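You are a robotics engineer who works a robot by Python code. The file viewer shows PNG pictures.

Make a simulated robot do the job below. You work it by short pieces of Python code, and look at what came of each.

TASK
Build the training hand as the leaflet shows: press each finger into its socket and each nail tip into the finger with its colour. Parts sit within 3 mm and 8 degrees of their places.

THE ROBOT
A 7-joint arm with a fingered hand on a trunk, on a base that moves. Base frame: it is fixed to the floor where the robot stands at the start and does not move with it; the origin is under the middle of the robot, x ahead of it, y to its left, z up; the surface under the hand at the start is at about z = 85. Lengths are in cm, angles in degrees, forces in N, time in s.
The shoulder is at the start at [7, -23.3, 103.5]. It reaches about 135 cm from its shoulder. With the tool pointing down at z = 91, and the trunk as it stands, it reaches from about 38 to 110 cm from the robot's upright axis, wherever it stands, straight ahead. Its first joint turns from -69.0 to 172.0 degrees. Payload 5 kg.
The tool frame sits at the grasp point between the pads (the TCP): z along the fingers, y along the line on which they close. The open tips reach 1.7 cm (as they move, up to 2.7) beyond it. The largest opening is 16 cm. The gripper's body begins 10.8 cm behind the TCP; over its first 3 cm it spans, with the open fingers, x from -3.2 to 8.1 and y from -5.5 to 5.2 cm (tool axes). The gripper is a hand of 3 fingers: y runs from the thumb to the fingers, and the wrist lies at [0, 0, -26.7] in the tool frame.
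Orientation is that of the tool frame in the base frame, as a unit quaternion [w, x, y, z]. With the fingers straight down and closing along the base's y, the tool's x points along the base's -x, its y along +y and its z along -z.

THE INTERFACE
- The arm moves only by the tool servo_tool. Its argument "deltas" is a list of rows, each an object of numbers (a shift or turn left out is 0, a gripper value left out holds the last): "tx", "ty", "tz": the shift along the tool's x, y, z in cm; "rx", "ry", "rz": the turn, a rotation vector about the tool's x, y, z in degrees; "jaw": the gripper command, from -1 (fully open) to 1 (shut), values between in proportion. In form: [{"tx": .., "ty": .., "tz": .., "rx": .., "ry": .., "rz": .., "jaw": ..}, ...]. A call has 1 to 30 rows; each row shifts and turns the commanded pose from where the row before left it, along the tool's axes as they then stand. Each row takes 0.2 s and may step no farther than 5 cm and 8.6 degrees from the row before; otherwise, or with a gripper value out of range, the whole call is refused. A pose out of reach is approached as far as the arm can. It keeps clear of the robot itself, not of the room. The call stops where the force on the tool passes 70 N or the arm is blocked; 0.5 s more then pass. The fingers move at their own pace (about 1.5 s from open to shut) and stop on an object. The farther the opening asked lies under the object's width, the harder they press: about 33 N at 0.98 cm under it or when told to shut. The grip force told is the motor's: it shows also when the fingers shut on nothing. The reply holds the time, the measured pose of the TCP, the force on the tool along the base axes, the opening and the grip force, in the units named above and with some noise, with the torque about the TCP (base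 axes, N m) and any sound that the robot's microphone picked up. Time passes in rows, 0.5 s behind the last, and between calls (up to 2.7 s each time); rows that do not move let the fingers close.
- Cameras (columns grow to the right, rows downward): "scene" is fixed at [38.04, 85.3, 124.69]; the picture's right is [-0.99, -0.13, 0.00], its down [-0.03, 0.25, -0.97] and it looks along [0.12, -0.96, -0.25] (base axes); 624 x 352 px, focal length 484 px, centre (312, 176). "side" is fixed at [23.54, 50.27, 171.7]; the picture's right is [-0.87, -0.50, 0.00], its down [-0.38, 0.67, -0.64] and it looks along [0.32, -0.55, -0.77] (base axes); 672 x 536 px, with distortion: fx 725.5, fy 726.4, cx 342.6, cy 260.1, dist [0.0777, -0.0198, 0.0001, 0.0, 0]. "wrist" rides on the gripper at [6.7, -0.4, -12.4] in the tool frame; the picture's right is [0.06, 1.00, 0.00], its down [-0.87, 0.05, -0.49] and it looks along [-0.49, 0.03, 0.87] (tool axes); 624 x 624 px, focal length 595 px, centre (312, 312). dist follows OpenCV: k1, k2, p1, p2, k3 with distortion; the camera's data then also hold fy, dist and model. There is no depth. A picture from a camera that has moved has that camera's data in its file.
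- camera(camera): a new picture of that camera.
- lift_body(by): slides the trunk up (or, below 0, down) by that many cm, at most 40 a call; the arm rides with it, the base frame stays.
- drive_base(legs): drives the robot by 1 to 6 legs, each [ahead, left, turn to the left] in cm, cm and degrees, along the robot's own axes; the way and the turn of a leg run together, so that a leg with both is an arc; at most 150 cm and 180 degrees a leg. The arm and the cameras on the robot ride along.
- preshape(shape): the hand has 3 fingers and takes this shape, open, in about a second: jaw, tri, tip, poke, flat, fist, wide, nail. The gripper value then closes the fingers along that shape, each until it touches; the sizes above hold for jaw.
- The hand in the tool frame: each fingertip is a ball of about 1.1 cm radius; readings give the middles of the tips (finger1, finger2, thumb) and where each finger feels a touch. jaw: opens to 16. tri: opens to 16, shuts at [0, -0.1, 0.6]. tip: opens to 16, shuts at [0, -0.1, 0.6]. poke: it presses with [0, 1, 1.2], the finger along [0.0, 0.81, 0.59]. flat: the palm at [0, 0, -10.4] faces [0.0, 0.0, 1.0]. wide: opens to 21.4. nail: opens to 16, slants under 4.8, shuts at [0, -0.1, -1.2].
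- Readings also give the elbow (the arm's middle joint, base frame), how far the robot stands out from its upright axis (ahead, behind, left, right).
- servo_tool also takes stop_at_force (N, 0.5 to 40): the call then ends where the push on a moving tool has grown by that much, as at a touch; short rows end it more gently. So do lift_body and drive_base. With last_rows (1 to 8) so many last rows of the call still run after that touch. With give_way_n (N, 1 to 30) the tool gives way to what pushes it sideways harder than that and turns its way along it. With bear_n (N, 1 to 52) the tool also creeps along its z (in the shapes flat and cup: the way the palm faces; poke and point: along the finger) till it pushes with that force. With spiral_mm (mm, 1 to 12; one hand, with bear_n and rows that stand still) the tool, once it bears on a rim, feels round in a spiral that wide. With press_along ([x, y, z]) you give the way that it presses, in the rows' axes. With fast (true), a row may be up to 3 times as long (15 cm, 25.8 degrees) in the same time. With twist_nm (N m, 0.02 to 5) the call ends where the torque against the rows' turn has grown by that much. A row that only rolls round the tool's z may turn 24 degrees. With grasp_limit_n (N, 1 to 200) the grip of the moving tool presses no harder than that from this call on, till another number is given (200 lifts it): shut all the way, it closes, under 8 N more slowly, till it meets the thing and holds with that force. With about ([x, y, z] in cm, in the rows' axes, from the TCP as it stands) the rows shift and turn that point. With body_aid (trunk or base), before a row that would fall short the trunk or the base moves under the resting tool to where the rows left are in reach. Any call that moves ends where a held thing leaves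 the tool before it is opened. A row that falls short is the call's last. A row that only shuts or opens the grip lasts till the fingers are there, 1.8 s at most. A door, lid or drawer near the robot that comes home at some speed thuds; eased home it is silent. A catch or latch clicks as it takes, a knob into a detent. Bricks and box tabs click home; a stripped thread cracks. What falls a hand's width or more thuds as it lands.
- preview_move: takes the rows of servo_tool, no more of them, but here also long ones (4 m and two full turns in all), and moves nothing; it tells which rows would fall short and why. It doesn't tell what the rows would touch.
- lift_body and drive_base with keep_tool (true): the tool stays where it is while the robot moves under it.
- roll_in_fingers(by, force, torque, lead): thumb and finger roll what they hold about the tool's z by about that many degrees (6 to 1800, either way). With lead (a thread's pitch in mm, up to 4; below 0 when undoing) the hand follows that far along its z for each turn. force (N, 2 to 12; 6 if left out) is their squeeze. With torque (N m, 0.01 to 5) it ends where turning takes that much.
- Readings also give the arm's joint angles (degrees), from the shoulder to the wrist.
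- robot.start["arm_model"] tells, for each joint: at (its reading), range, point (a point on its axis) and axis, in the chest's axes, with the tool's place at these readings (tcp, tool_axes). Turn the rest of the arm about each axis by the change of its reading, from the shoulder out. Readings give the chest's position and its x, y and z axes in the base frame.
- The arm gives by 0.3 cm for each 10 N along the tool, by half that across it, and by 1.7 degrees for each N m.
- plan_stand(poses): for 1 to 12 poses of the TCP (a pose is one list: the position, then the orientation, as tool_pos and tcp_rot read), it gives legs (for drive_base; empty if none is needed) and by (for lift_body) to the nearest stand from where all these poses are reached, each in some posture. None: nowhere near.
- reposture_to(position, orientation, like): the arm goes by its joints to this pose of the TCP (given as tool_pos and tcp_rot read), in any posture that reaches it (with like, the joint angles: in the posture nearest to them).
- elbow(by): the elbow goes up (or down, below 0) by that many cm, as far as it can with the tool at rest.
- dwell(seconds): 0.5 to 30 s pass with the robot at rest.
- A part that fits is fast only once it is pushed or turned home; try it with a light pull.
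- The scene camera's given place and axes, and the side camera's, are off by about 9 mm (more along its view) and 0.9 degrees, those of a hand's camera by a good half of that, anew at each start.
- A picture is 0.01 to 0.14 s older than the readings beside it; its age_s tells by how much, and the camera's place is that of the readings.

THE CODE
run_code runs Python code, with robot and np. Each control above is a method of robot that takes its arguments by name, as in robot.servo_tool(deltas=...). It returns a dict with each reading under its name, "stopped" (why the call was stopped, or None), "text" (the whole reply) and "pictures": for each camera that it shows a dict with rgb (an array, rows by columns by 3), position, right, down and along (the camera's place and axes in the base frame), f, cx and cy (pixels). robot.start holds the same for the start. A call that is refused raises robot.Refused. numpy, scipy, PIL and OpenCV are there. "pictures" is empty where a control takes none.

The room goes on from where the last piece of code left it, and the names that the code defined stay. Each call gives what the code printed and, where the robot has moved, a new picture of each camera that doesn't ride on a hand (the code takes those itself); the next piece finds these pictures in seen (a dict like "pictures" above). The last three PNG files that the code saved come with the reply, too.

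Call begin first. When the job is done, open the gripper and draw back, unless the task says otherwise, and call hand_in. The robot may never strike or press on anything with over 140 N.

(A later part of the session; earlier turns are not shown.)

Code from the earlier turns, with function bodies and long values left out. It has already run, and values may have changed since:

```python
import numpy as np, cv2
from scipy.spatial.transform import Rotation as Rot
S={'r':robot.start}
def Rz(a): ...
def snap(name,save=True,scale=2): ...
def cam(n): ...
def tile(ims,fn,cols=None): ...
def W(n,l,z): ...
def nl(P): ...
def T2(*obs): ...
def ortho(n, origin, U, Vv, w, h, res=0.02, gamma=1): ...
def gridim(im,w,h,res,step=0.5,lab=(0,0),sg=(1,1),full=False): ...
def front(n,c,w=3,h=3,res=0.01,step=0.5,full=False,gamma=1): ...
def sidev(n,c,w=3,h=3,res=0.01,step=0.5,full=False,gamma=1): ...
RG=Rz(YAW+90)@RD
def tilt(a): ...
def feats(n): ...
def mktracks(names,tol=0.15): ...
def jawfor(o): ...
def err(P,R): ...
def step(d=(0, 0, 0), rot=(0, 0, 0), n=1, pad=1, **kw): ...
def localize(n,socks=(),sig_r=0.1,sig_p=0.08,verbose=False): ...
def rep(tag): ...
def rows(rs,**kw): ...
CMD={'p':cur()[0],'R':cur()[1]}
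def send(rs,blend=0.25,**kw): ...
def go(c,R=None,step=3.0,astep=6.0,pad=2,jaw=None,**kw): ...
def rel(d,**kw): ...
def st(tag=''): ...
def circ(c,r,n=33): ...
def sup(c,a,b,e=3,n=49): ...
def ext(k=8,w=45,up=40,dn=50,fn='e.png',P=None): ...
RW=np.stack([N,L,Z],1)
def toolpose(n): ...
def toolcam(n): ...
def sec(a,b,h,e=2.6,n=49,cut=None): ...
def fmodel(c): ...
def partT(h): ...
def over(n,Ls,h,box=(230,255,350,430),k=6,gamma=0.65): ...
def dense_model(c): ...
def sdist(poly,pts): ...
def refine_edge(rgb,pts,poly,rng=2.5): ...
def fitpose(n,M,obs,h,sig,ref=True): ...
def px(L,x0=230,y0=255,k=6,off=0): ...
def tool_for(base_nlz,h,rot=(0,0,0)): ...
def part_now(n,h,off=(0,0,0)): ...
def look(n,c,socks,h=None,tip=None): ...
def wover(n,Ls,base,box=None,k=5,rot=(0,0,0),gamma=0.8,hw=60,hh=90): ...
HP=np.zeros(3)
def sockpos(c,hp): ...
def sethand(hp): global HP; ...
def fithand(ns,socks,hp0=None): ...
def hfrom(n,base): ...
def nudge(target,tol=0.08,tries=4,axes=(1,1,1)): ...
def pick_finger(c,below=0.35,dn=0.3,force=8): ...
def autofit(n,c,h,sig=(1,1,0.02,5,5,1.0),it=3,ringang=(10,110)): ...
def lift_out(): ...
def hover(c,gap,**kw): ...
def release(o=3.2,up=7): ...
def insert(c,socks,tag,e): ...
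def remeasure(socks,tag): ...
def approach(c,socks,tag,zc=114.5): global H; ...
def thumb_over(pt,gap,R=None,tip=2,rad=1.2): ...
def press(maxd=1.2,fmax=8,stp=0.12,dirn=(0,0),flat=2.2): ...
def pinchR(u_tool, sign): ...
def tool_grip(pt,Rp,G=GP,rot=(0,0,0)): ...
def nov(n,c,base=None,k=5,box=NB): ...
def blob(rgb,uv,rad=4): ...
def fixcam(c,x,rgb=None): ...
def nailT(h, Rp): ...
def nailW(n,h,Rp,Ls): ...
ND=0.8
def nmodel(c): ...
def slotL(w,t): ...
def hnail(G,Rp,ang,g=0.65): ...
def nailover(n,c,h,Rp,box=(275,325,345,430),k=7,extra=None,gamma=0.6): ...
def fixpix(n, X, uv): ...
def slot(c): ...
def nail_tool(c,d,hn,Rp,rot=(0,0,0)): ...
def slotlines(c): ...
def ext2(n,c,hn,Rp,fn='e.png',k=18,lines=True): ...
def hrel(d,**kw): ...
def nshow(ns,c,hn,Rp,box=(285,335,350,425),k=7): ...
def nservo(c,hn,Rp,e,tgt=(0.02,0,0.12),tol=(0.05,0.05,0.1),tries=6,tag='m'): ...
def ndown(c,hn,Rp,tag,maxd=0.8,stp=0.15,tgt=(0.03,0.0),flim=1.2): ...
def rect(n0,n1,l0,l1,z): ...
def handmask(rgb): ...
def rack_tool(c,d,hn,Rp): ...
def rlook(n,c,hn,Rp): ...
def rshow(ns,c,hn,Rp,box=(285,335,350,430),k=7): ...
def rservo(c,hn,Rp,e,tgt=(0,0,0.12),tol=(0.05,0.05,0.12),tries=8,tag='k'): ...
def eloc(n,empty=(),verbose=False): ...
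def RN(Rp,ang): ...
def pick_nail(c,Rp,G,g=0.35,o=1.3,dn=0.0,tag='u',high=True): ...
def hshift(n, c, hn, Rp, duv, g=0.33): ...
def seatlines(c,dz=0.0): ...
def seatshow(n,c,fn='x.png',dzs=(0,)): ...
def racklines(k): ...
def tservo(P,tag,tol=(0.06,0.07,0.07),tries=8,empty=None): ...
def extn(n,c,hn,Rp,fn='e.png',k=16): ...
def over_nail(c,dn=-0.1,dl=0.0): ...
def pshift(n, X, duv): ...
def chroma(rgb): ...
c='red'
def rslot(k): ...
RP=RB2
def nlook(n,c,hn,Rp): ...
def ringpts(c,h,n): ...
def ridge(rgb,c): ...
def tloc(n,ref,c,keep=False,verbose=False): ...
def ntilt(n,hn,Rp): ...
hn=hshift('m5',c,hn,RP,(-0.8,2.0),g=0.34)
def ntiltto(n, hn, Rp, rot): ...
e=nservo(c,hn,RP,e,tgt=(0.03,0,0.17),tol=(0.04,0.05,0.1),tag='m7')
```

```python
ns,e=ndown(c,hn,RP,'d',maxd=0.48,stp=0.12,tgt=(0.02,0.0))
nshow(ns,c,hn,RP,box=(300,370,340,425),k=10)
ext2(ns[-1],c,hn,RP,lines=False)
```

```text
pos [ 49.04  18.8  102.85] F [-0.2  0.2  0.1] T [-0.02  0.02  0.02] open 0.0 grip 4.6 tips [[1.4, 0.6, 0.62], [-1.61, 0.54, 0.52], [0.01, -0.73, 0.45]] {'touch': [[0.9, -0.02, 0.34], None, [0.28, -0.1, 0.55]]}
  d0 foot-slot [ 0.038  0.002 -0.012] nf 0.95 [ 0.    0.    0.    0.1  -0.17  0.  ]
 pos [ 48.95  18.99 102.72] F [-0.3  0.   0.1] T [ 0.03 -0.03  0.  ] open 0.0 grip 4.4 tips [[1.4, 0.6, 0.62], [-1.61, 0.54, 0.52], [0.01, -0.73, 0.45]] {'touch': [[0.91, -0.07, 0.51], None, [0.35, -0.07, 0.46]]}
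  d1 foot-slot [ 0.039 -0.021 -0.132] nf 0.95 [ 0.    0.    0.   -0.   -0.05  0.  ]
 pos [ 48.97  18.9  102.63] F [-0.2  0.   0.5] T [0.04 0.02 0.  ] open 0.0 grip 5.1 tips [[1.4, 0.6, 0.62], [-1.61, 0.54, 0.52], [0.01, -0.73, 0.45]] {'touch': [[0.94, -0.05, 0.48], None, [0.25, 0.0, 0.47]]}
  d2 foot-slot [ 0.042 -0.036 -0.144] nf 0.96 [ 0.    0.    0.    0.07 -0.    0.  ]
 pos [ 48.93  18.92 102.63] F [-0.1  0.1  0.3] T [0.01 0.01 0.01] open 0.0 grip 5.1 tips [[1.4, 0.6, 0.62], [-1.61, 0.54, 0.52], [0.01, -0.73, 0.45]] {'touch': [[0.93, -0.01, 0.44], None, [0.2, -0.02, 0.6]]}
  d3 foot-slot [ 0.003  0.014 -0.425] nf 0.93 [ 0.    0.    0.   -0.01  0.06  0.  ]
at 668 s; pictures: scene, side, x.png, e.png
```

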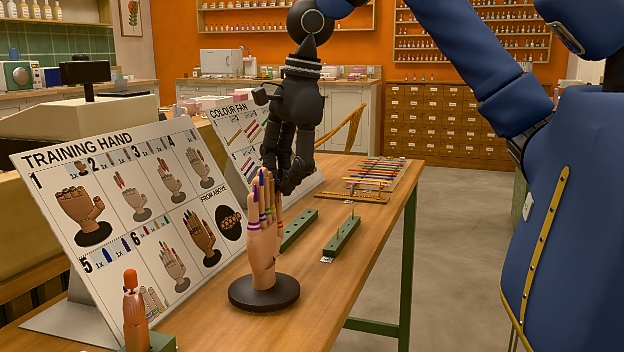

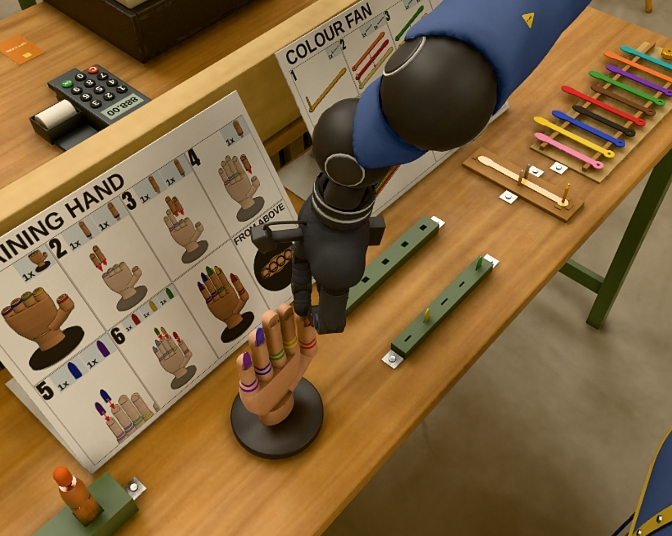

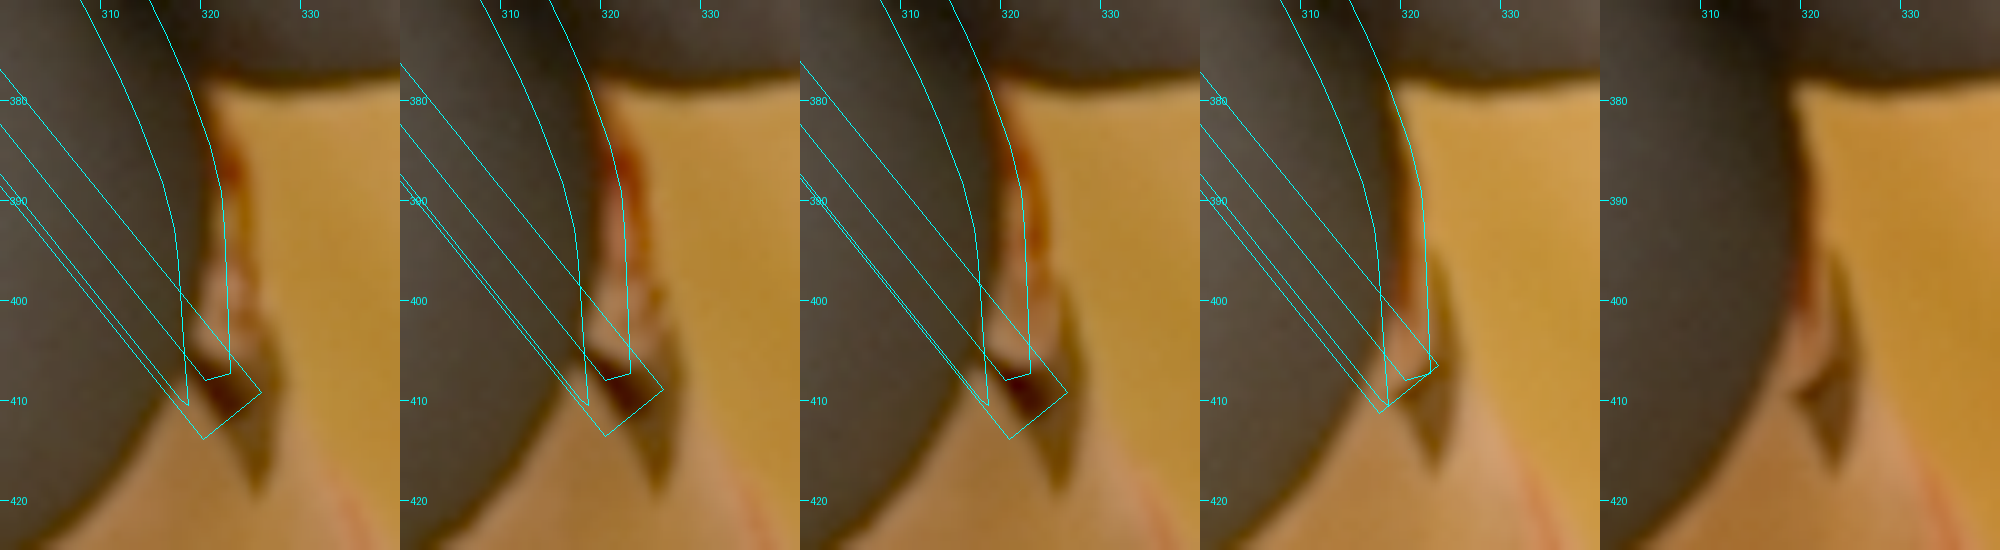

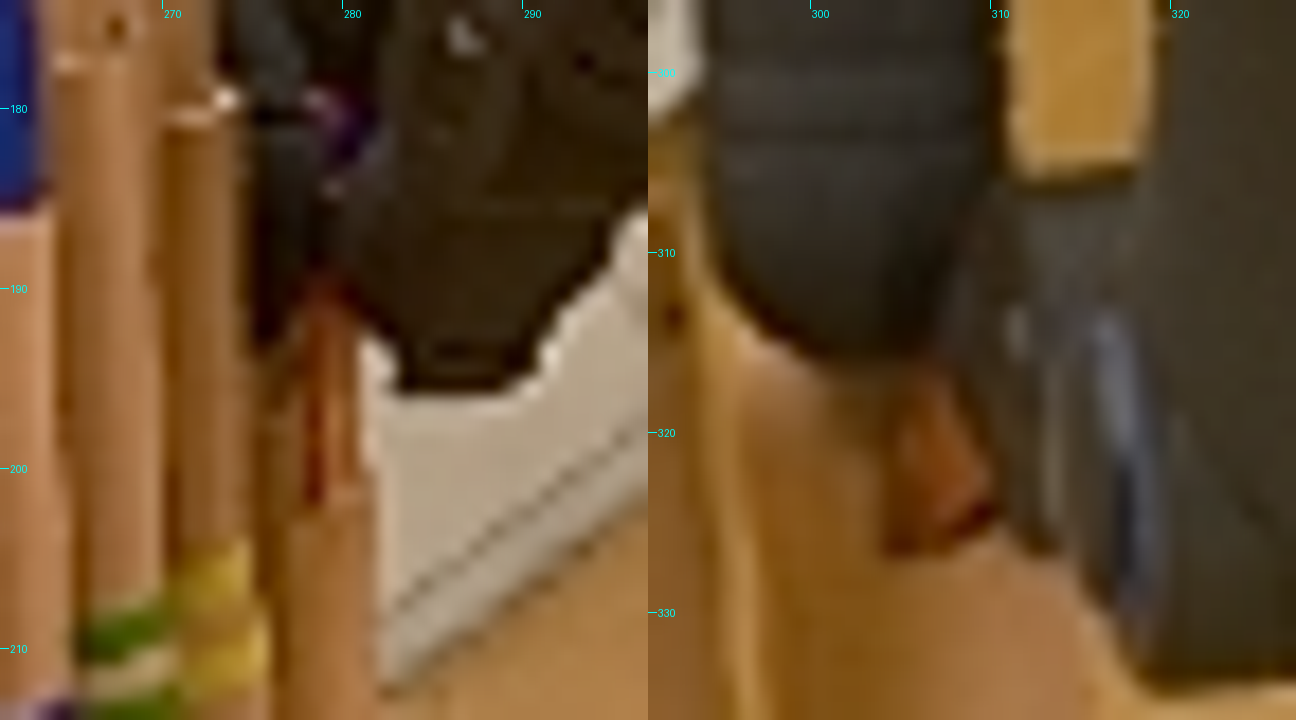

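```python
ns,e=ndown(c,hn,RP,'e',maxd=0.3,stp=0.1,tgt=(0.04,0.0))
nshow(ns,c,hn,RP,box=(285,340,340,425),k=8)
ext2(ns[-1],c,hn,RP,lines=False)
```

```text
pos [ 49.02  18.76 102.48] F [-0.   0.4  1.1] T [ 0.03 -0.01  0.01] open 0.0 grip 4.7 tips [[1.4, 0.6, 0.62], [-1.61, 0.54, 0.52], [0.01, -0.73, 0.45]] {'touch': [[0.95, -0.02, 0.64], None, [0.19, -0.03, 0.43]]}
  e0 foot-slot [ 0.002  0.005 -0.487] nf 0.93 [ 0.    0.    0.   -0.05 -0.03  0.  ]
 pos [ 49.    18.77 102.45] F [ 0.1 -0.   2.4] T [ 0.01 -0.05 -0.01] open 0.0 grip 5.4 tips [[1.4, 0.6, 0.62], [-1.61, 0.54, 0.52], [0.01, -0.73, 0.45]] {'touch': [[1.01, 0.1, 0.96], None, [0.34, 0.05, 0.53]]}
  e1 foot-slot [-0.015  0.029 -0.52 ] nf 0.93 [ 0.    0.    0.   -0.05 -0.03  0.  ]
at 670 s; pictures: scene, side, x.png, e.png
```

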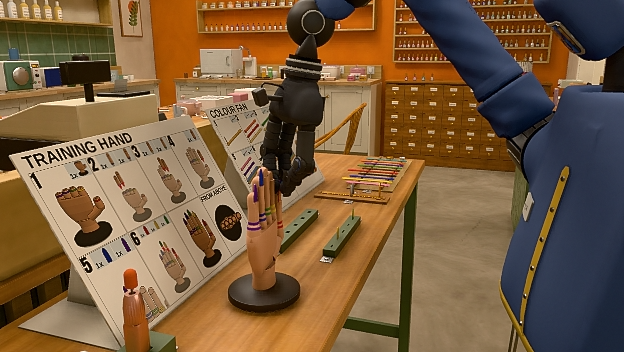

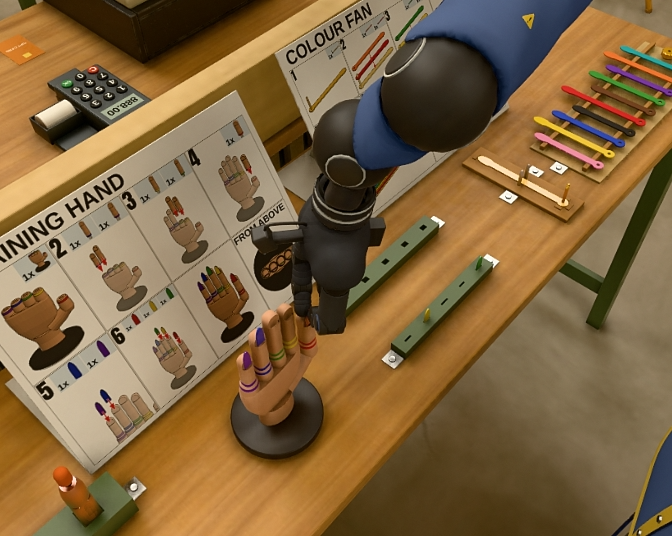

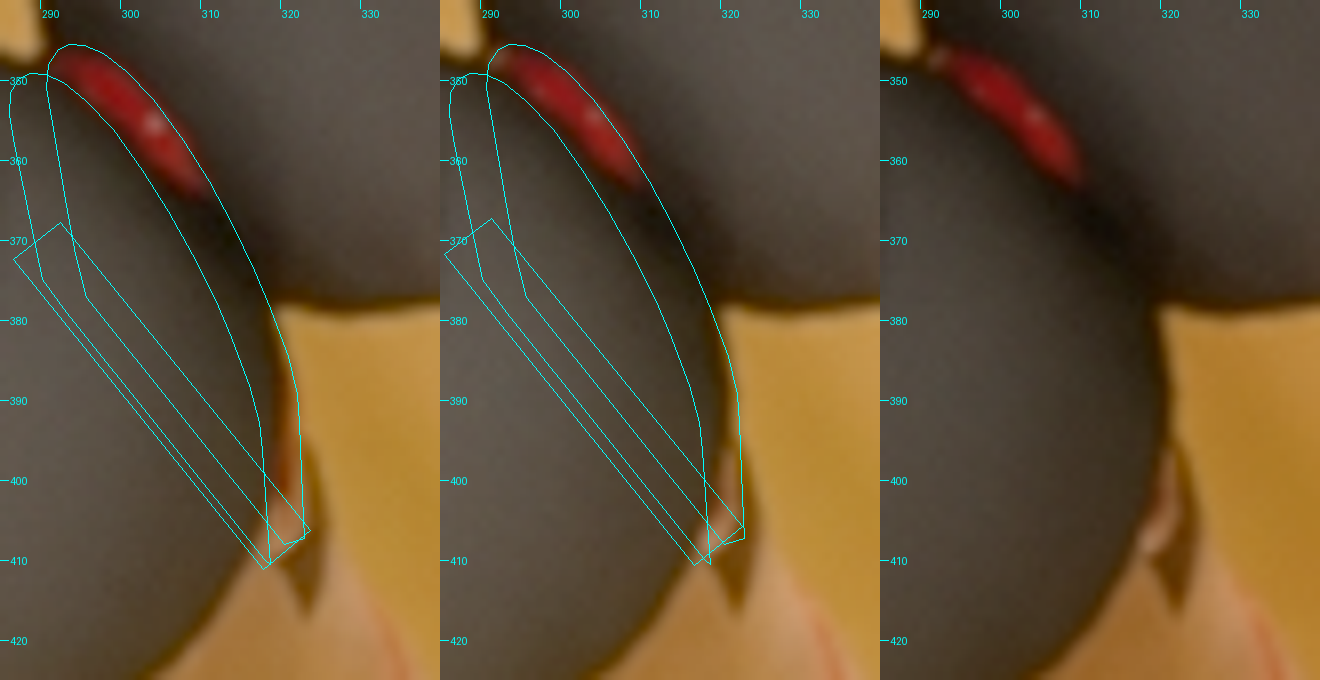

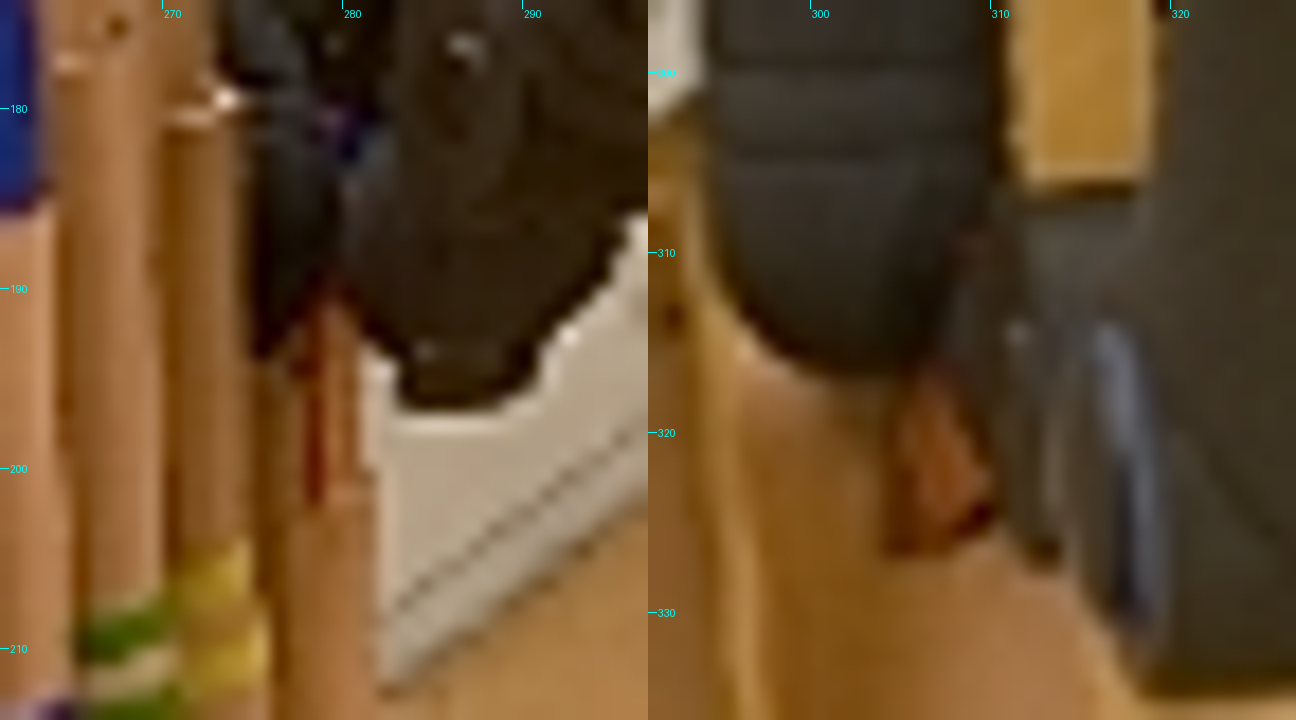

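```python
hrel((0.02,0,0.07),pad=4); st()
send([{'jaw':jawfor(0.4)},{},{},{}]); st(); e=nlook('d5',c,hn,RP)
nshow(['d5'],c,hn,RP,box=(265,330,365,440),k=7)
ext2('d5',c,hn,RP,lines=False)
```

```text
pos [ 49.    18.75 102.47] F [-0.1  0.2  0.9] T [-0.01 -0.    0.02] open 0.0 grip 4.8 tips [[1.4, 0.6, 0.62], [-1.61, 0.54, 0.52], [0.01, -0.73, 0.45]] {'touch': [[1.03, -0.01, 0.59], None, [0.25, -0.01, 0.45]]}
 pos [ 48.98  18.77 102.49] F [-0.4  0.2  1.1] T [ 0.   -0.01  0.  ] open 0.28 grip 0.0 tips [[1.55, 1.18, 0.6], [-1.51, 1.07, 0.64], [0.01, -1.26, 0.46]] {'touch': [[1.2, 0.81, 1.85], None, None]}
  d5 foot-slot [-0.043  0.019 -0.477] nf 0.92 [ 0.    0.    0.   -0.05 -0.03  0.  ]
at 673 s; pictures: scene, side, x.png, e.png
```

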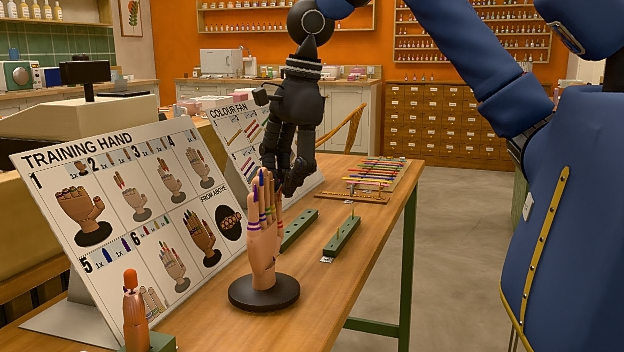

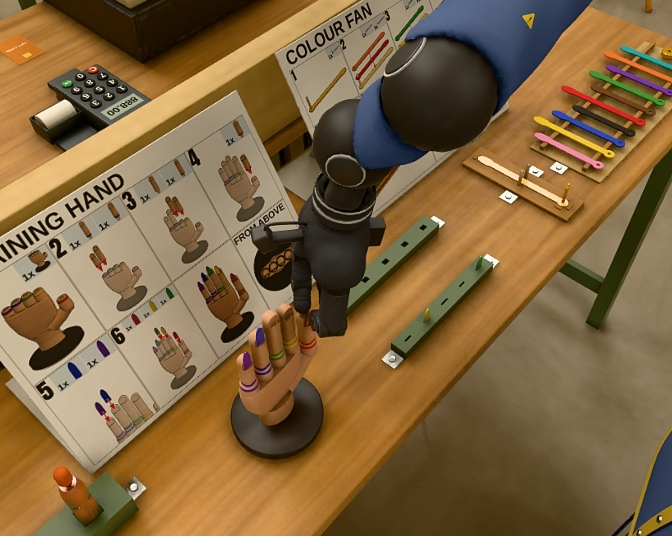

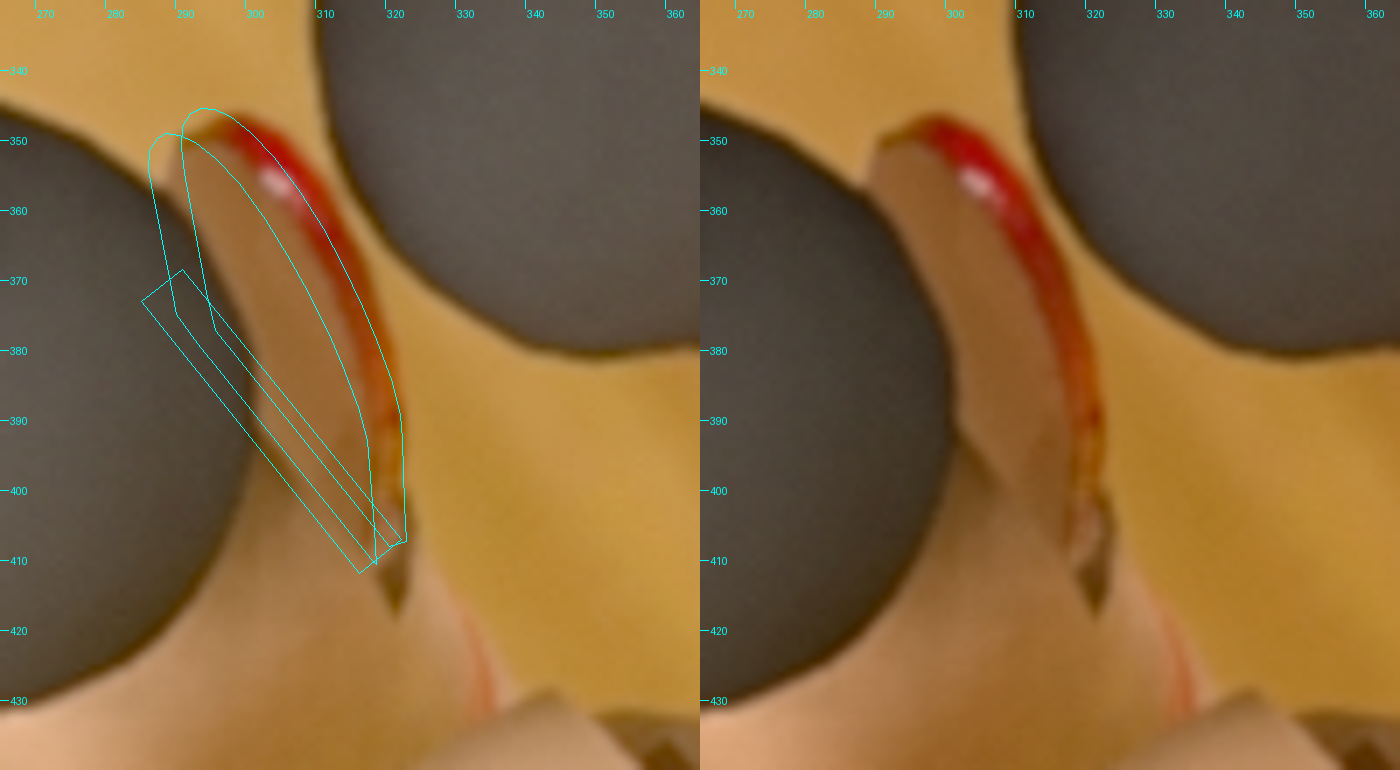

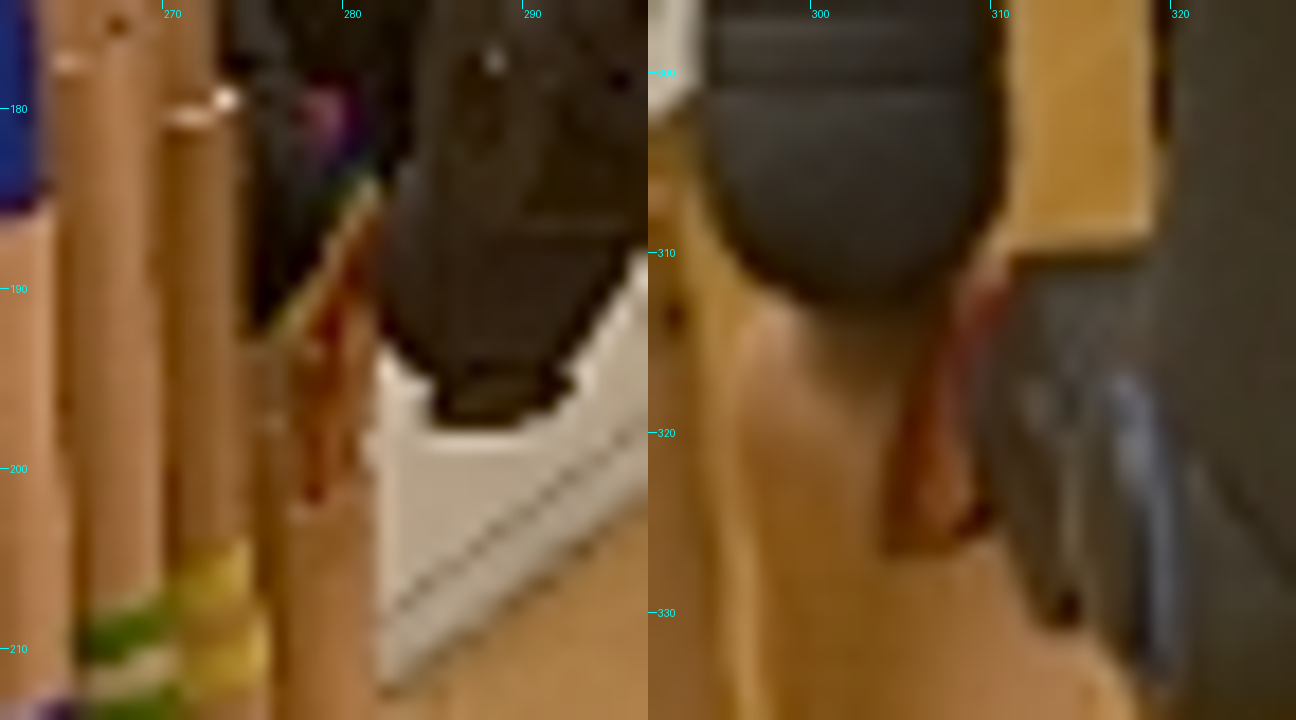

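```python
rel((-0.1,0,2.0),step=0.4,stop_at_force=3); rel((0,0,2.0),step=1.0,pad=3); st()
snap('w0',False); tloc('w0','mr','red',verbose=True); seatshow('w0',c,'s.png')
```

```text
pos [ 48.86  18.98 106.48] F [-0.4 -0.3  0.1] T [ 0.    0.03 -0.01] open 0.5 grip 0.0 tips [[1.55, 1.28, 0.54], [-1.54, 1.19, 0.64], [0.01, -1.26, 0.46]] {}
tloc w0 [-0.045  0.196] quality 0.9 1227
at 676 s; pictures: scene, side, s.png
```

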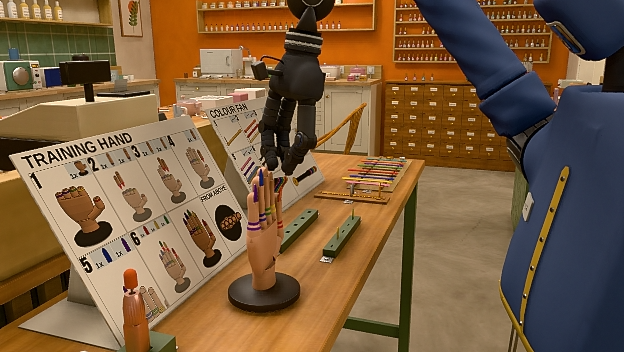

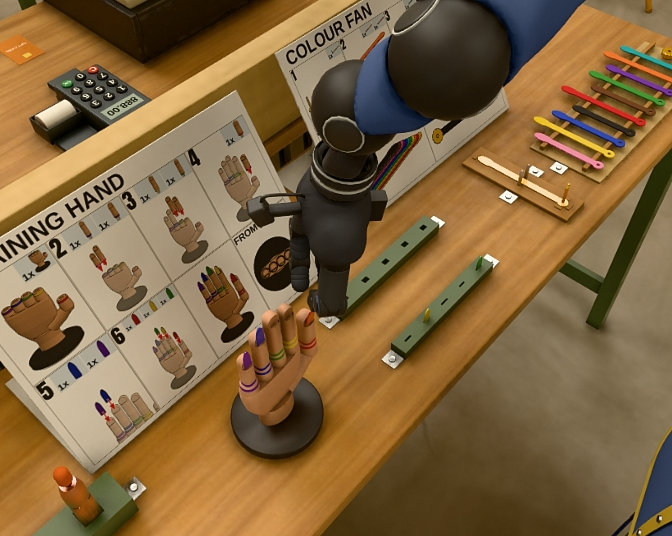

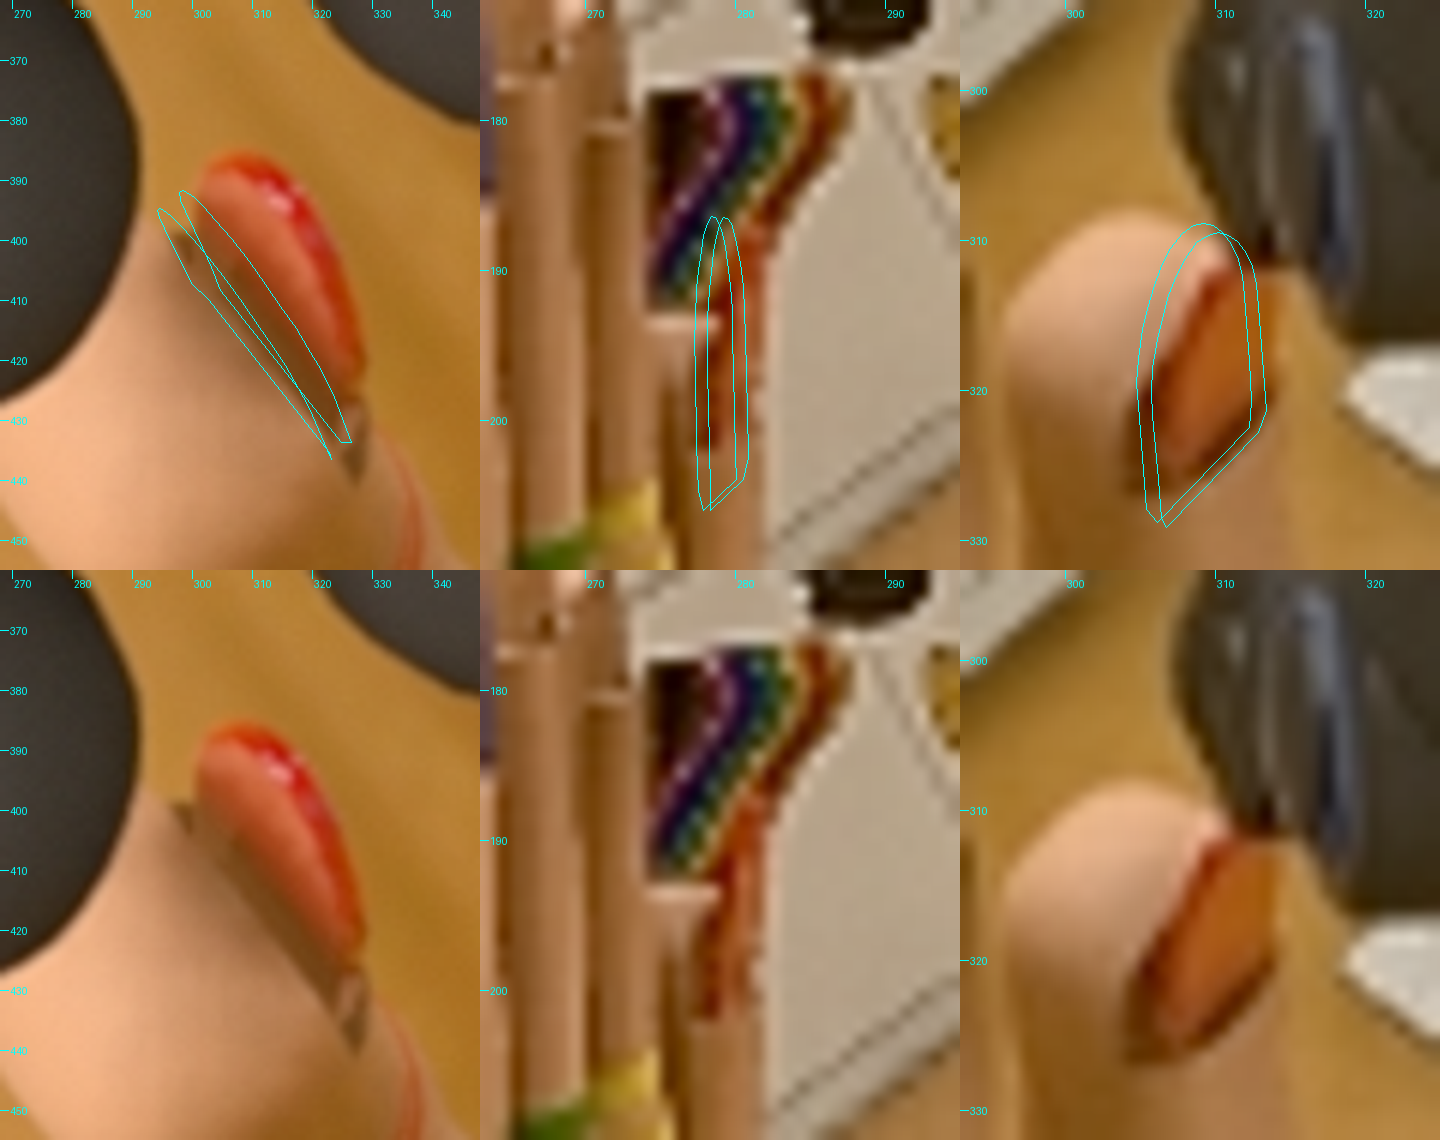

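```python
rel((0,0,4.5),step=1.5); send([{'jaw':jawfor(5.0)},{},{},{}])
RH=Rz(155)@RG; print(nl(RH[:,1]), Rot.from_matrix(RH@CMD['R'].T).as_rotvec(degrees=True))
top=slot(c)+Rz(HP[2])@[-0.6,0,2.5]
P,R=thumb_over(top,6.0,RH); print(P)
go(P,R,step=1.5); 
P,R=thumb_over(top,2.5,RH); go(P,R,step=1.0,stop_at_force=3)
P,R=thumb_over(top,0.6,RH); go(P,R,step=0.5,stop_at_force=3); nudge(P,0.1,3); st(); print(S['r']['joint angles'])
snap('w1',False); tloc('w1','mr','red',verbose=True); print(nl(toolpose('w1')[0])-P); seatshow('w1',c,'s.png')
```

```text
[ 0.90630779 -0.42261826  0.        ] [-3.27364228  9.41783895 12.25462638]
[ 52.50459205  17.86829427 109.837419  ]
 pos [ 52.46  17.95 104.47] F [-0.5  0.1 -0.2] T [-0.01 -0.   -0.03] open 5.05 grip 0.1 tips [[1.49, 3.46, 0.65], [-1.5, 3.49, 0.54], [-0.01, -3.72, 0.49]] {}
[143.8, 12.5, -114.7, 105.7, -64.5, 47.0, -140.7]
tloc w1 [0.147 0.056] quality 0.7 1227
[-0.0157917   0.00089237 -0.09745619]
at 684 s; pictures: scene, side, s.png
```

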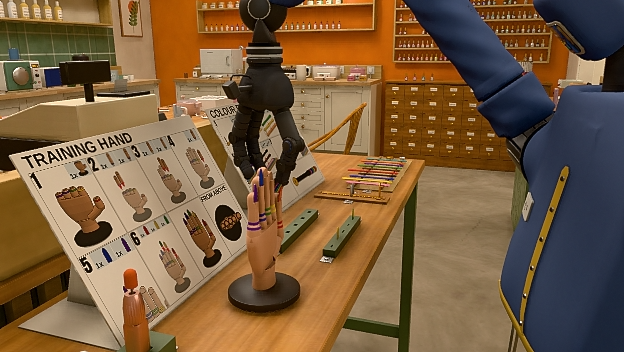

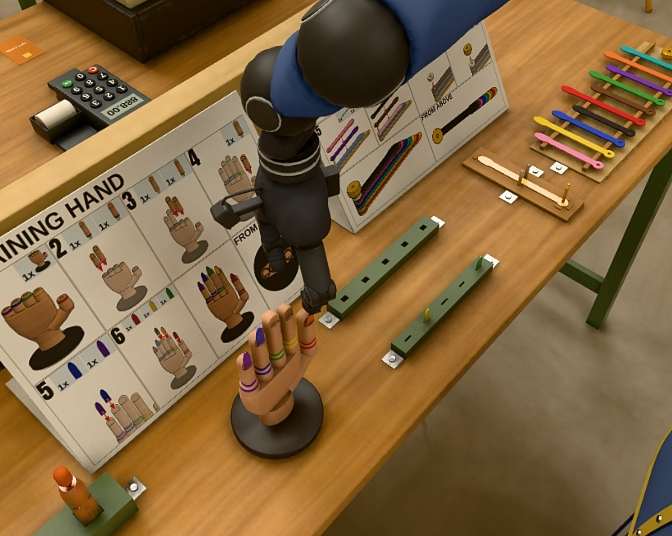

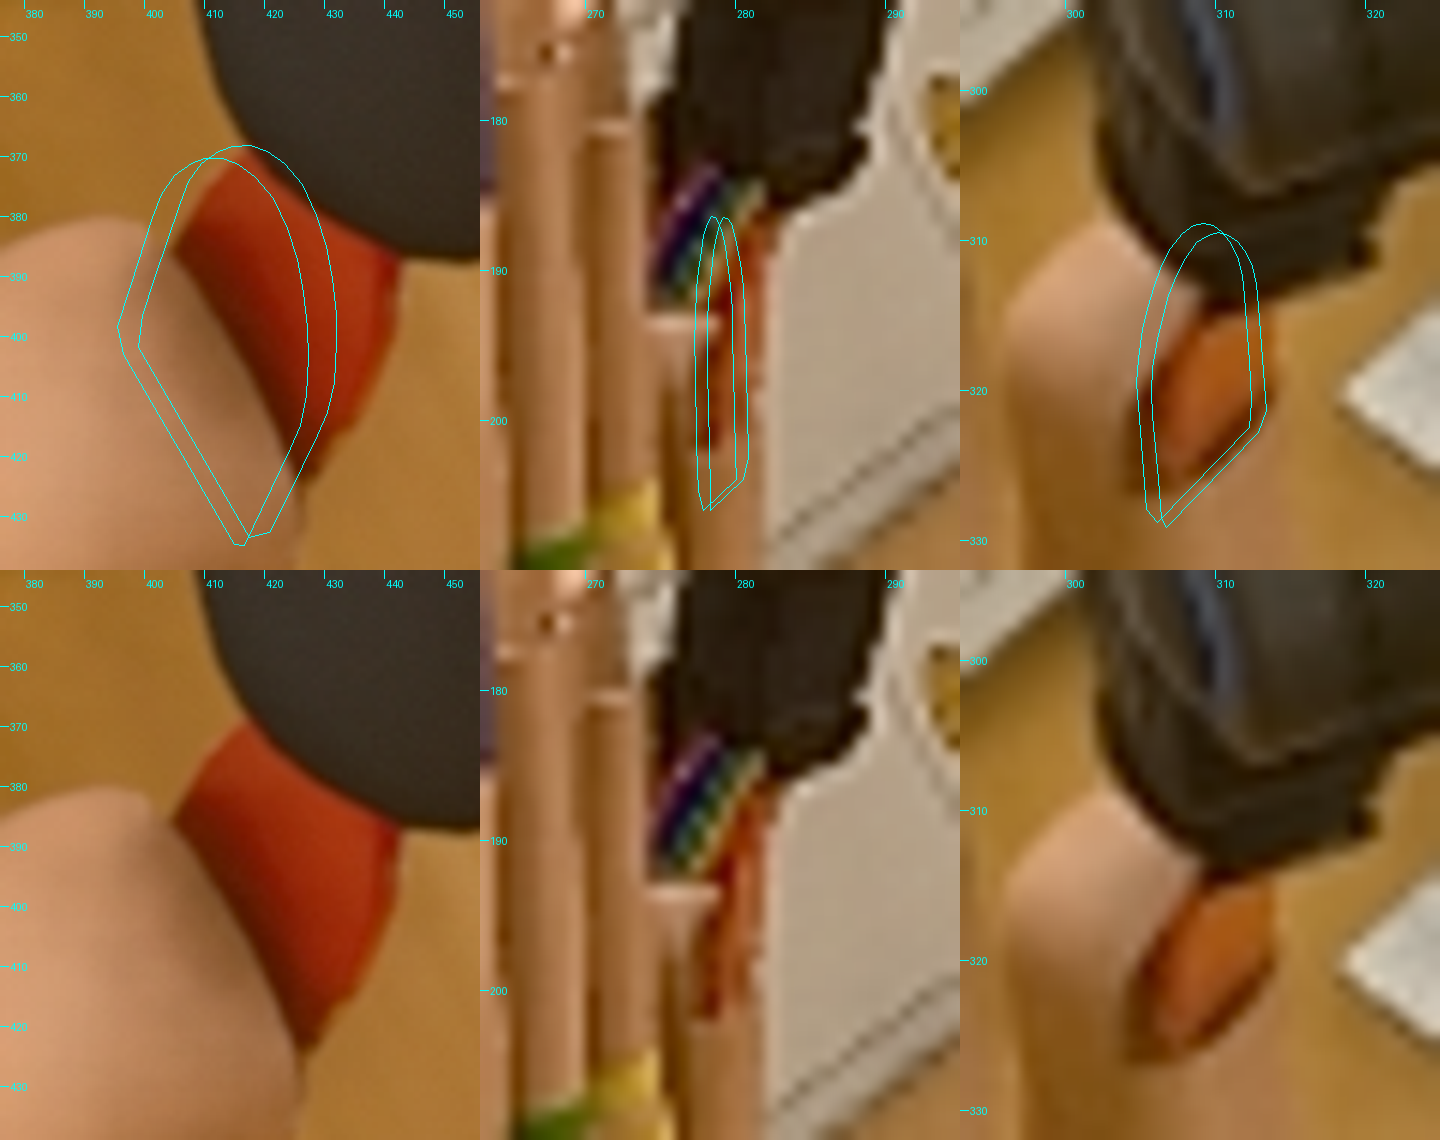

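```python
hrel((0.05,0,-0.25),pad=3); st()
for i in range(7):
    r=hrel((0,0,-0.09),pad=4); st()
    if r.get('touch') or r.get('heard') or r['mean force'][2]>0.9: break
snap('w2',False); tloc('w2','mr','red',verbose=True); seatshow('w2',c,'s.png')
```

```text
pos [ 52.4   17.99 104.25] F [ 0.4 -0.4 -0.2] T [ 0.03 -0.    0.  ] open 5.05 grip 0.0 tips [[1.49, 3.46, 0.65], [-1.5, 3.49, 0.54], [-0.01, -3.72, 0.49]] {}
 pos [ 52.59  18.01 104.02] F [-0.1 -0.  -0.2] T [-0.03 -0.03  0.  ] open 5.05 grip 0.1 tips [[1.49, 3.46, 0.65], [-1.5, 3.49, 0.54], [-0.01, -3.72, 0.49]] {}
 pos [ 52.56  17.96 104.02] F [-0.2  0.2  0.3] T [0.05 0.   0.01] open 5.05 grip 0.1 tips [[1.49, 3.46, 0.65], [-1.5, 3.49, 0.54], [-0.01, -3.72, 0.49]] {}
 pos [ 52.52  17.98 103.92] F [-0.2  0.4  0.3] T [-0.04  0.03  0.  ] open 5.05 grip 0.0 tips [[1.49, 3.46, 0.65], [-1.5, 3.49, 0.54], [-0.01, -3.72, 0.49]] {}
 pos [ 52.56  17.93 103.99] F [0.4 0.2 0.8] T [-0.02  0.03 -0.01] open 5.05 grip 0.0 tips [[1.49, 3.46, 0.65], [-1.5, 3.49, 0.54], [-0.01, -3.72, 0.49]] {'touch': [None, None, [0.17, -3.57, 1.55]]}
tloc w2 [ 0.161 -0.067] quality 0.71 1227
at 689 s; pictures: scene, side, s.png
```

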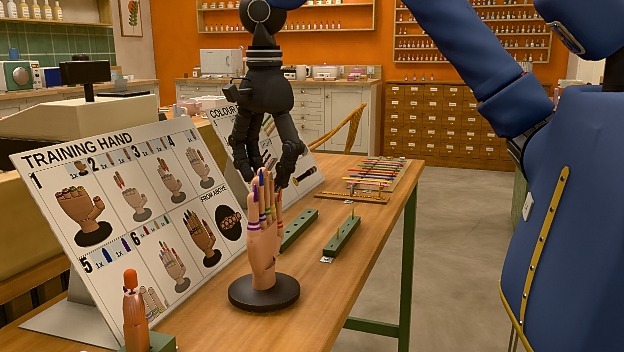

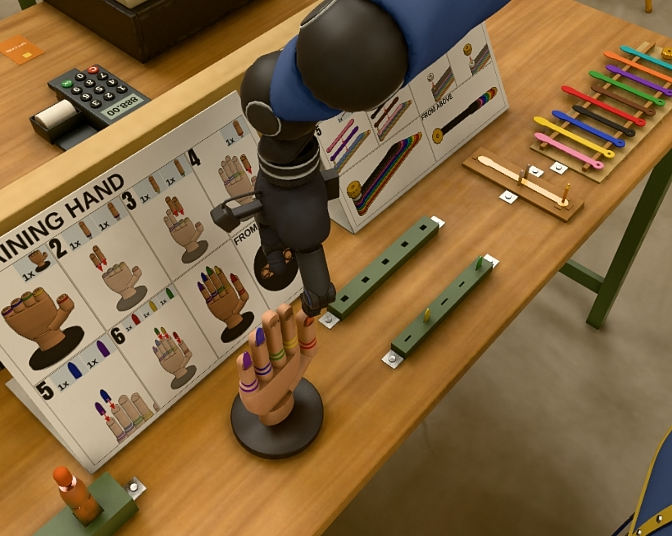

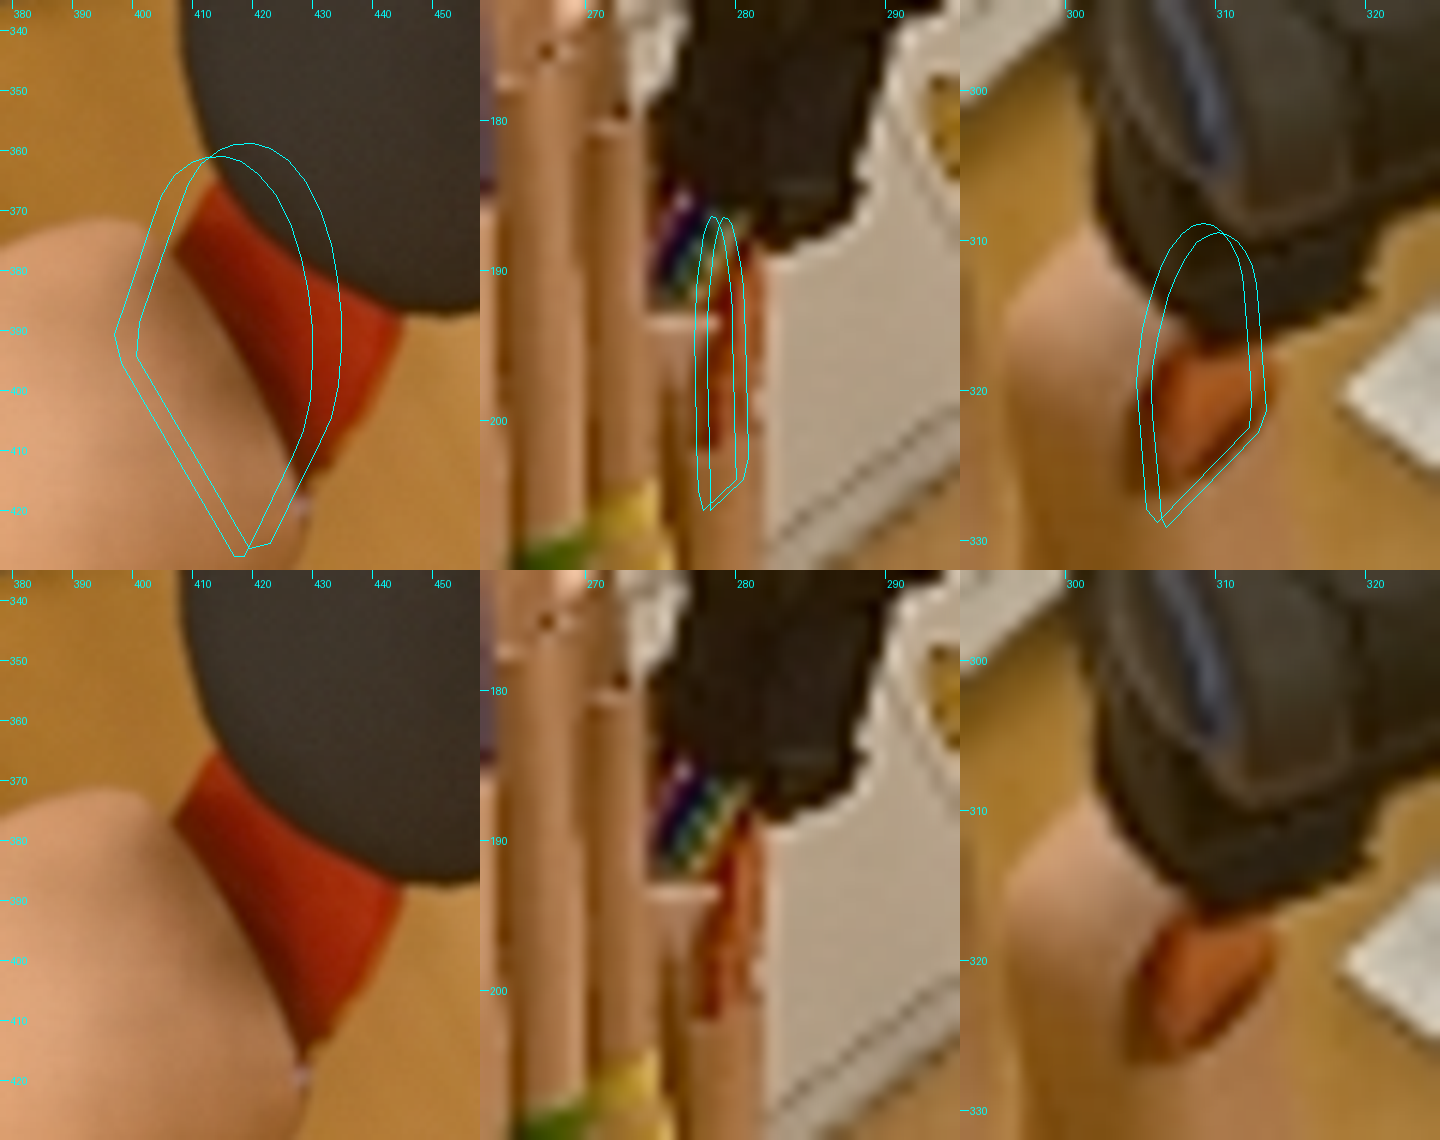

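```python
heard=False
for i in range(3):
    r=hrel((0.11,0,0.0),pad=4); st()
    if r.get('heard'): heard=True; break
snap('w3',False); tloc('w3','mr','red',verbose=True); seatshow('w3',c,'s.png')
```

```text
pos [ 52.6   17.96 103.88] F [-0.2  0.3  1.8] T [ 0.04  0.06 -0.02] open 5.06 grip 0.1 tips [[1.49, 3.46, 0.65], [-1.5, 3.49, 0.54], [-0.01, -3.72, 0.49]] {'touch': [None, None, [0.07, -3.63, 1.6]]}
SOUND snap
 pos [ 52.69  17.84 103.81] F [0.5 0.6 2.3] T [ 0.03  0.08 -0.02] open 4.93 grip 0.1 tips [[1.49, 3.46, 0.65], [-1.5, 3.49, 0.54], [-0.04, -3.64, 0.5]] {'touch': [None, None, [0.04, -3.55, 1.46]], 'heard': 'snap'}
tloc w3 [0.109 0.012] quality 0.71 1227
at 691 s; pictures: scene, side, s.png
```

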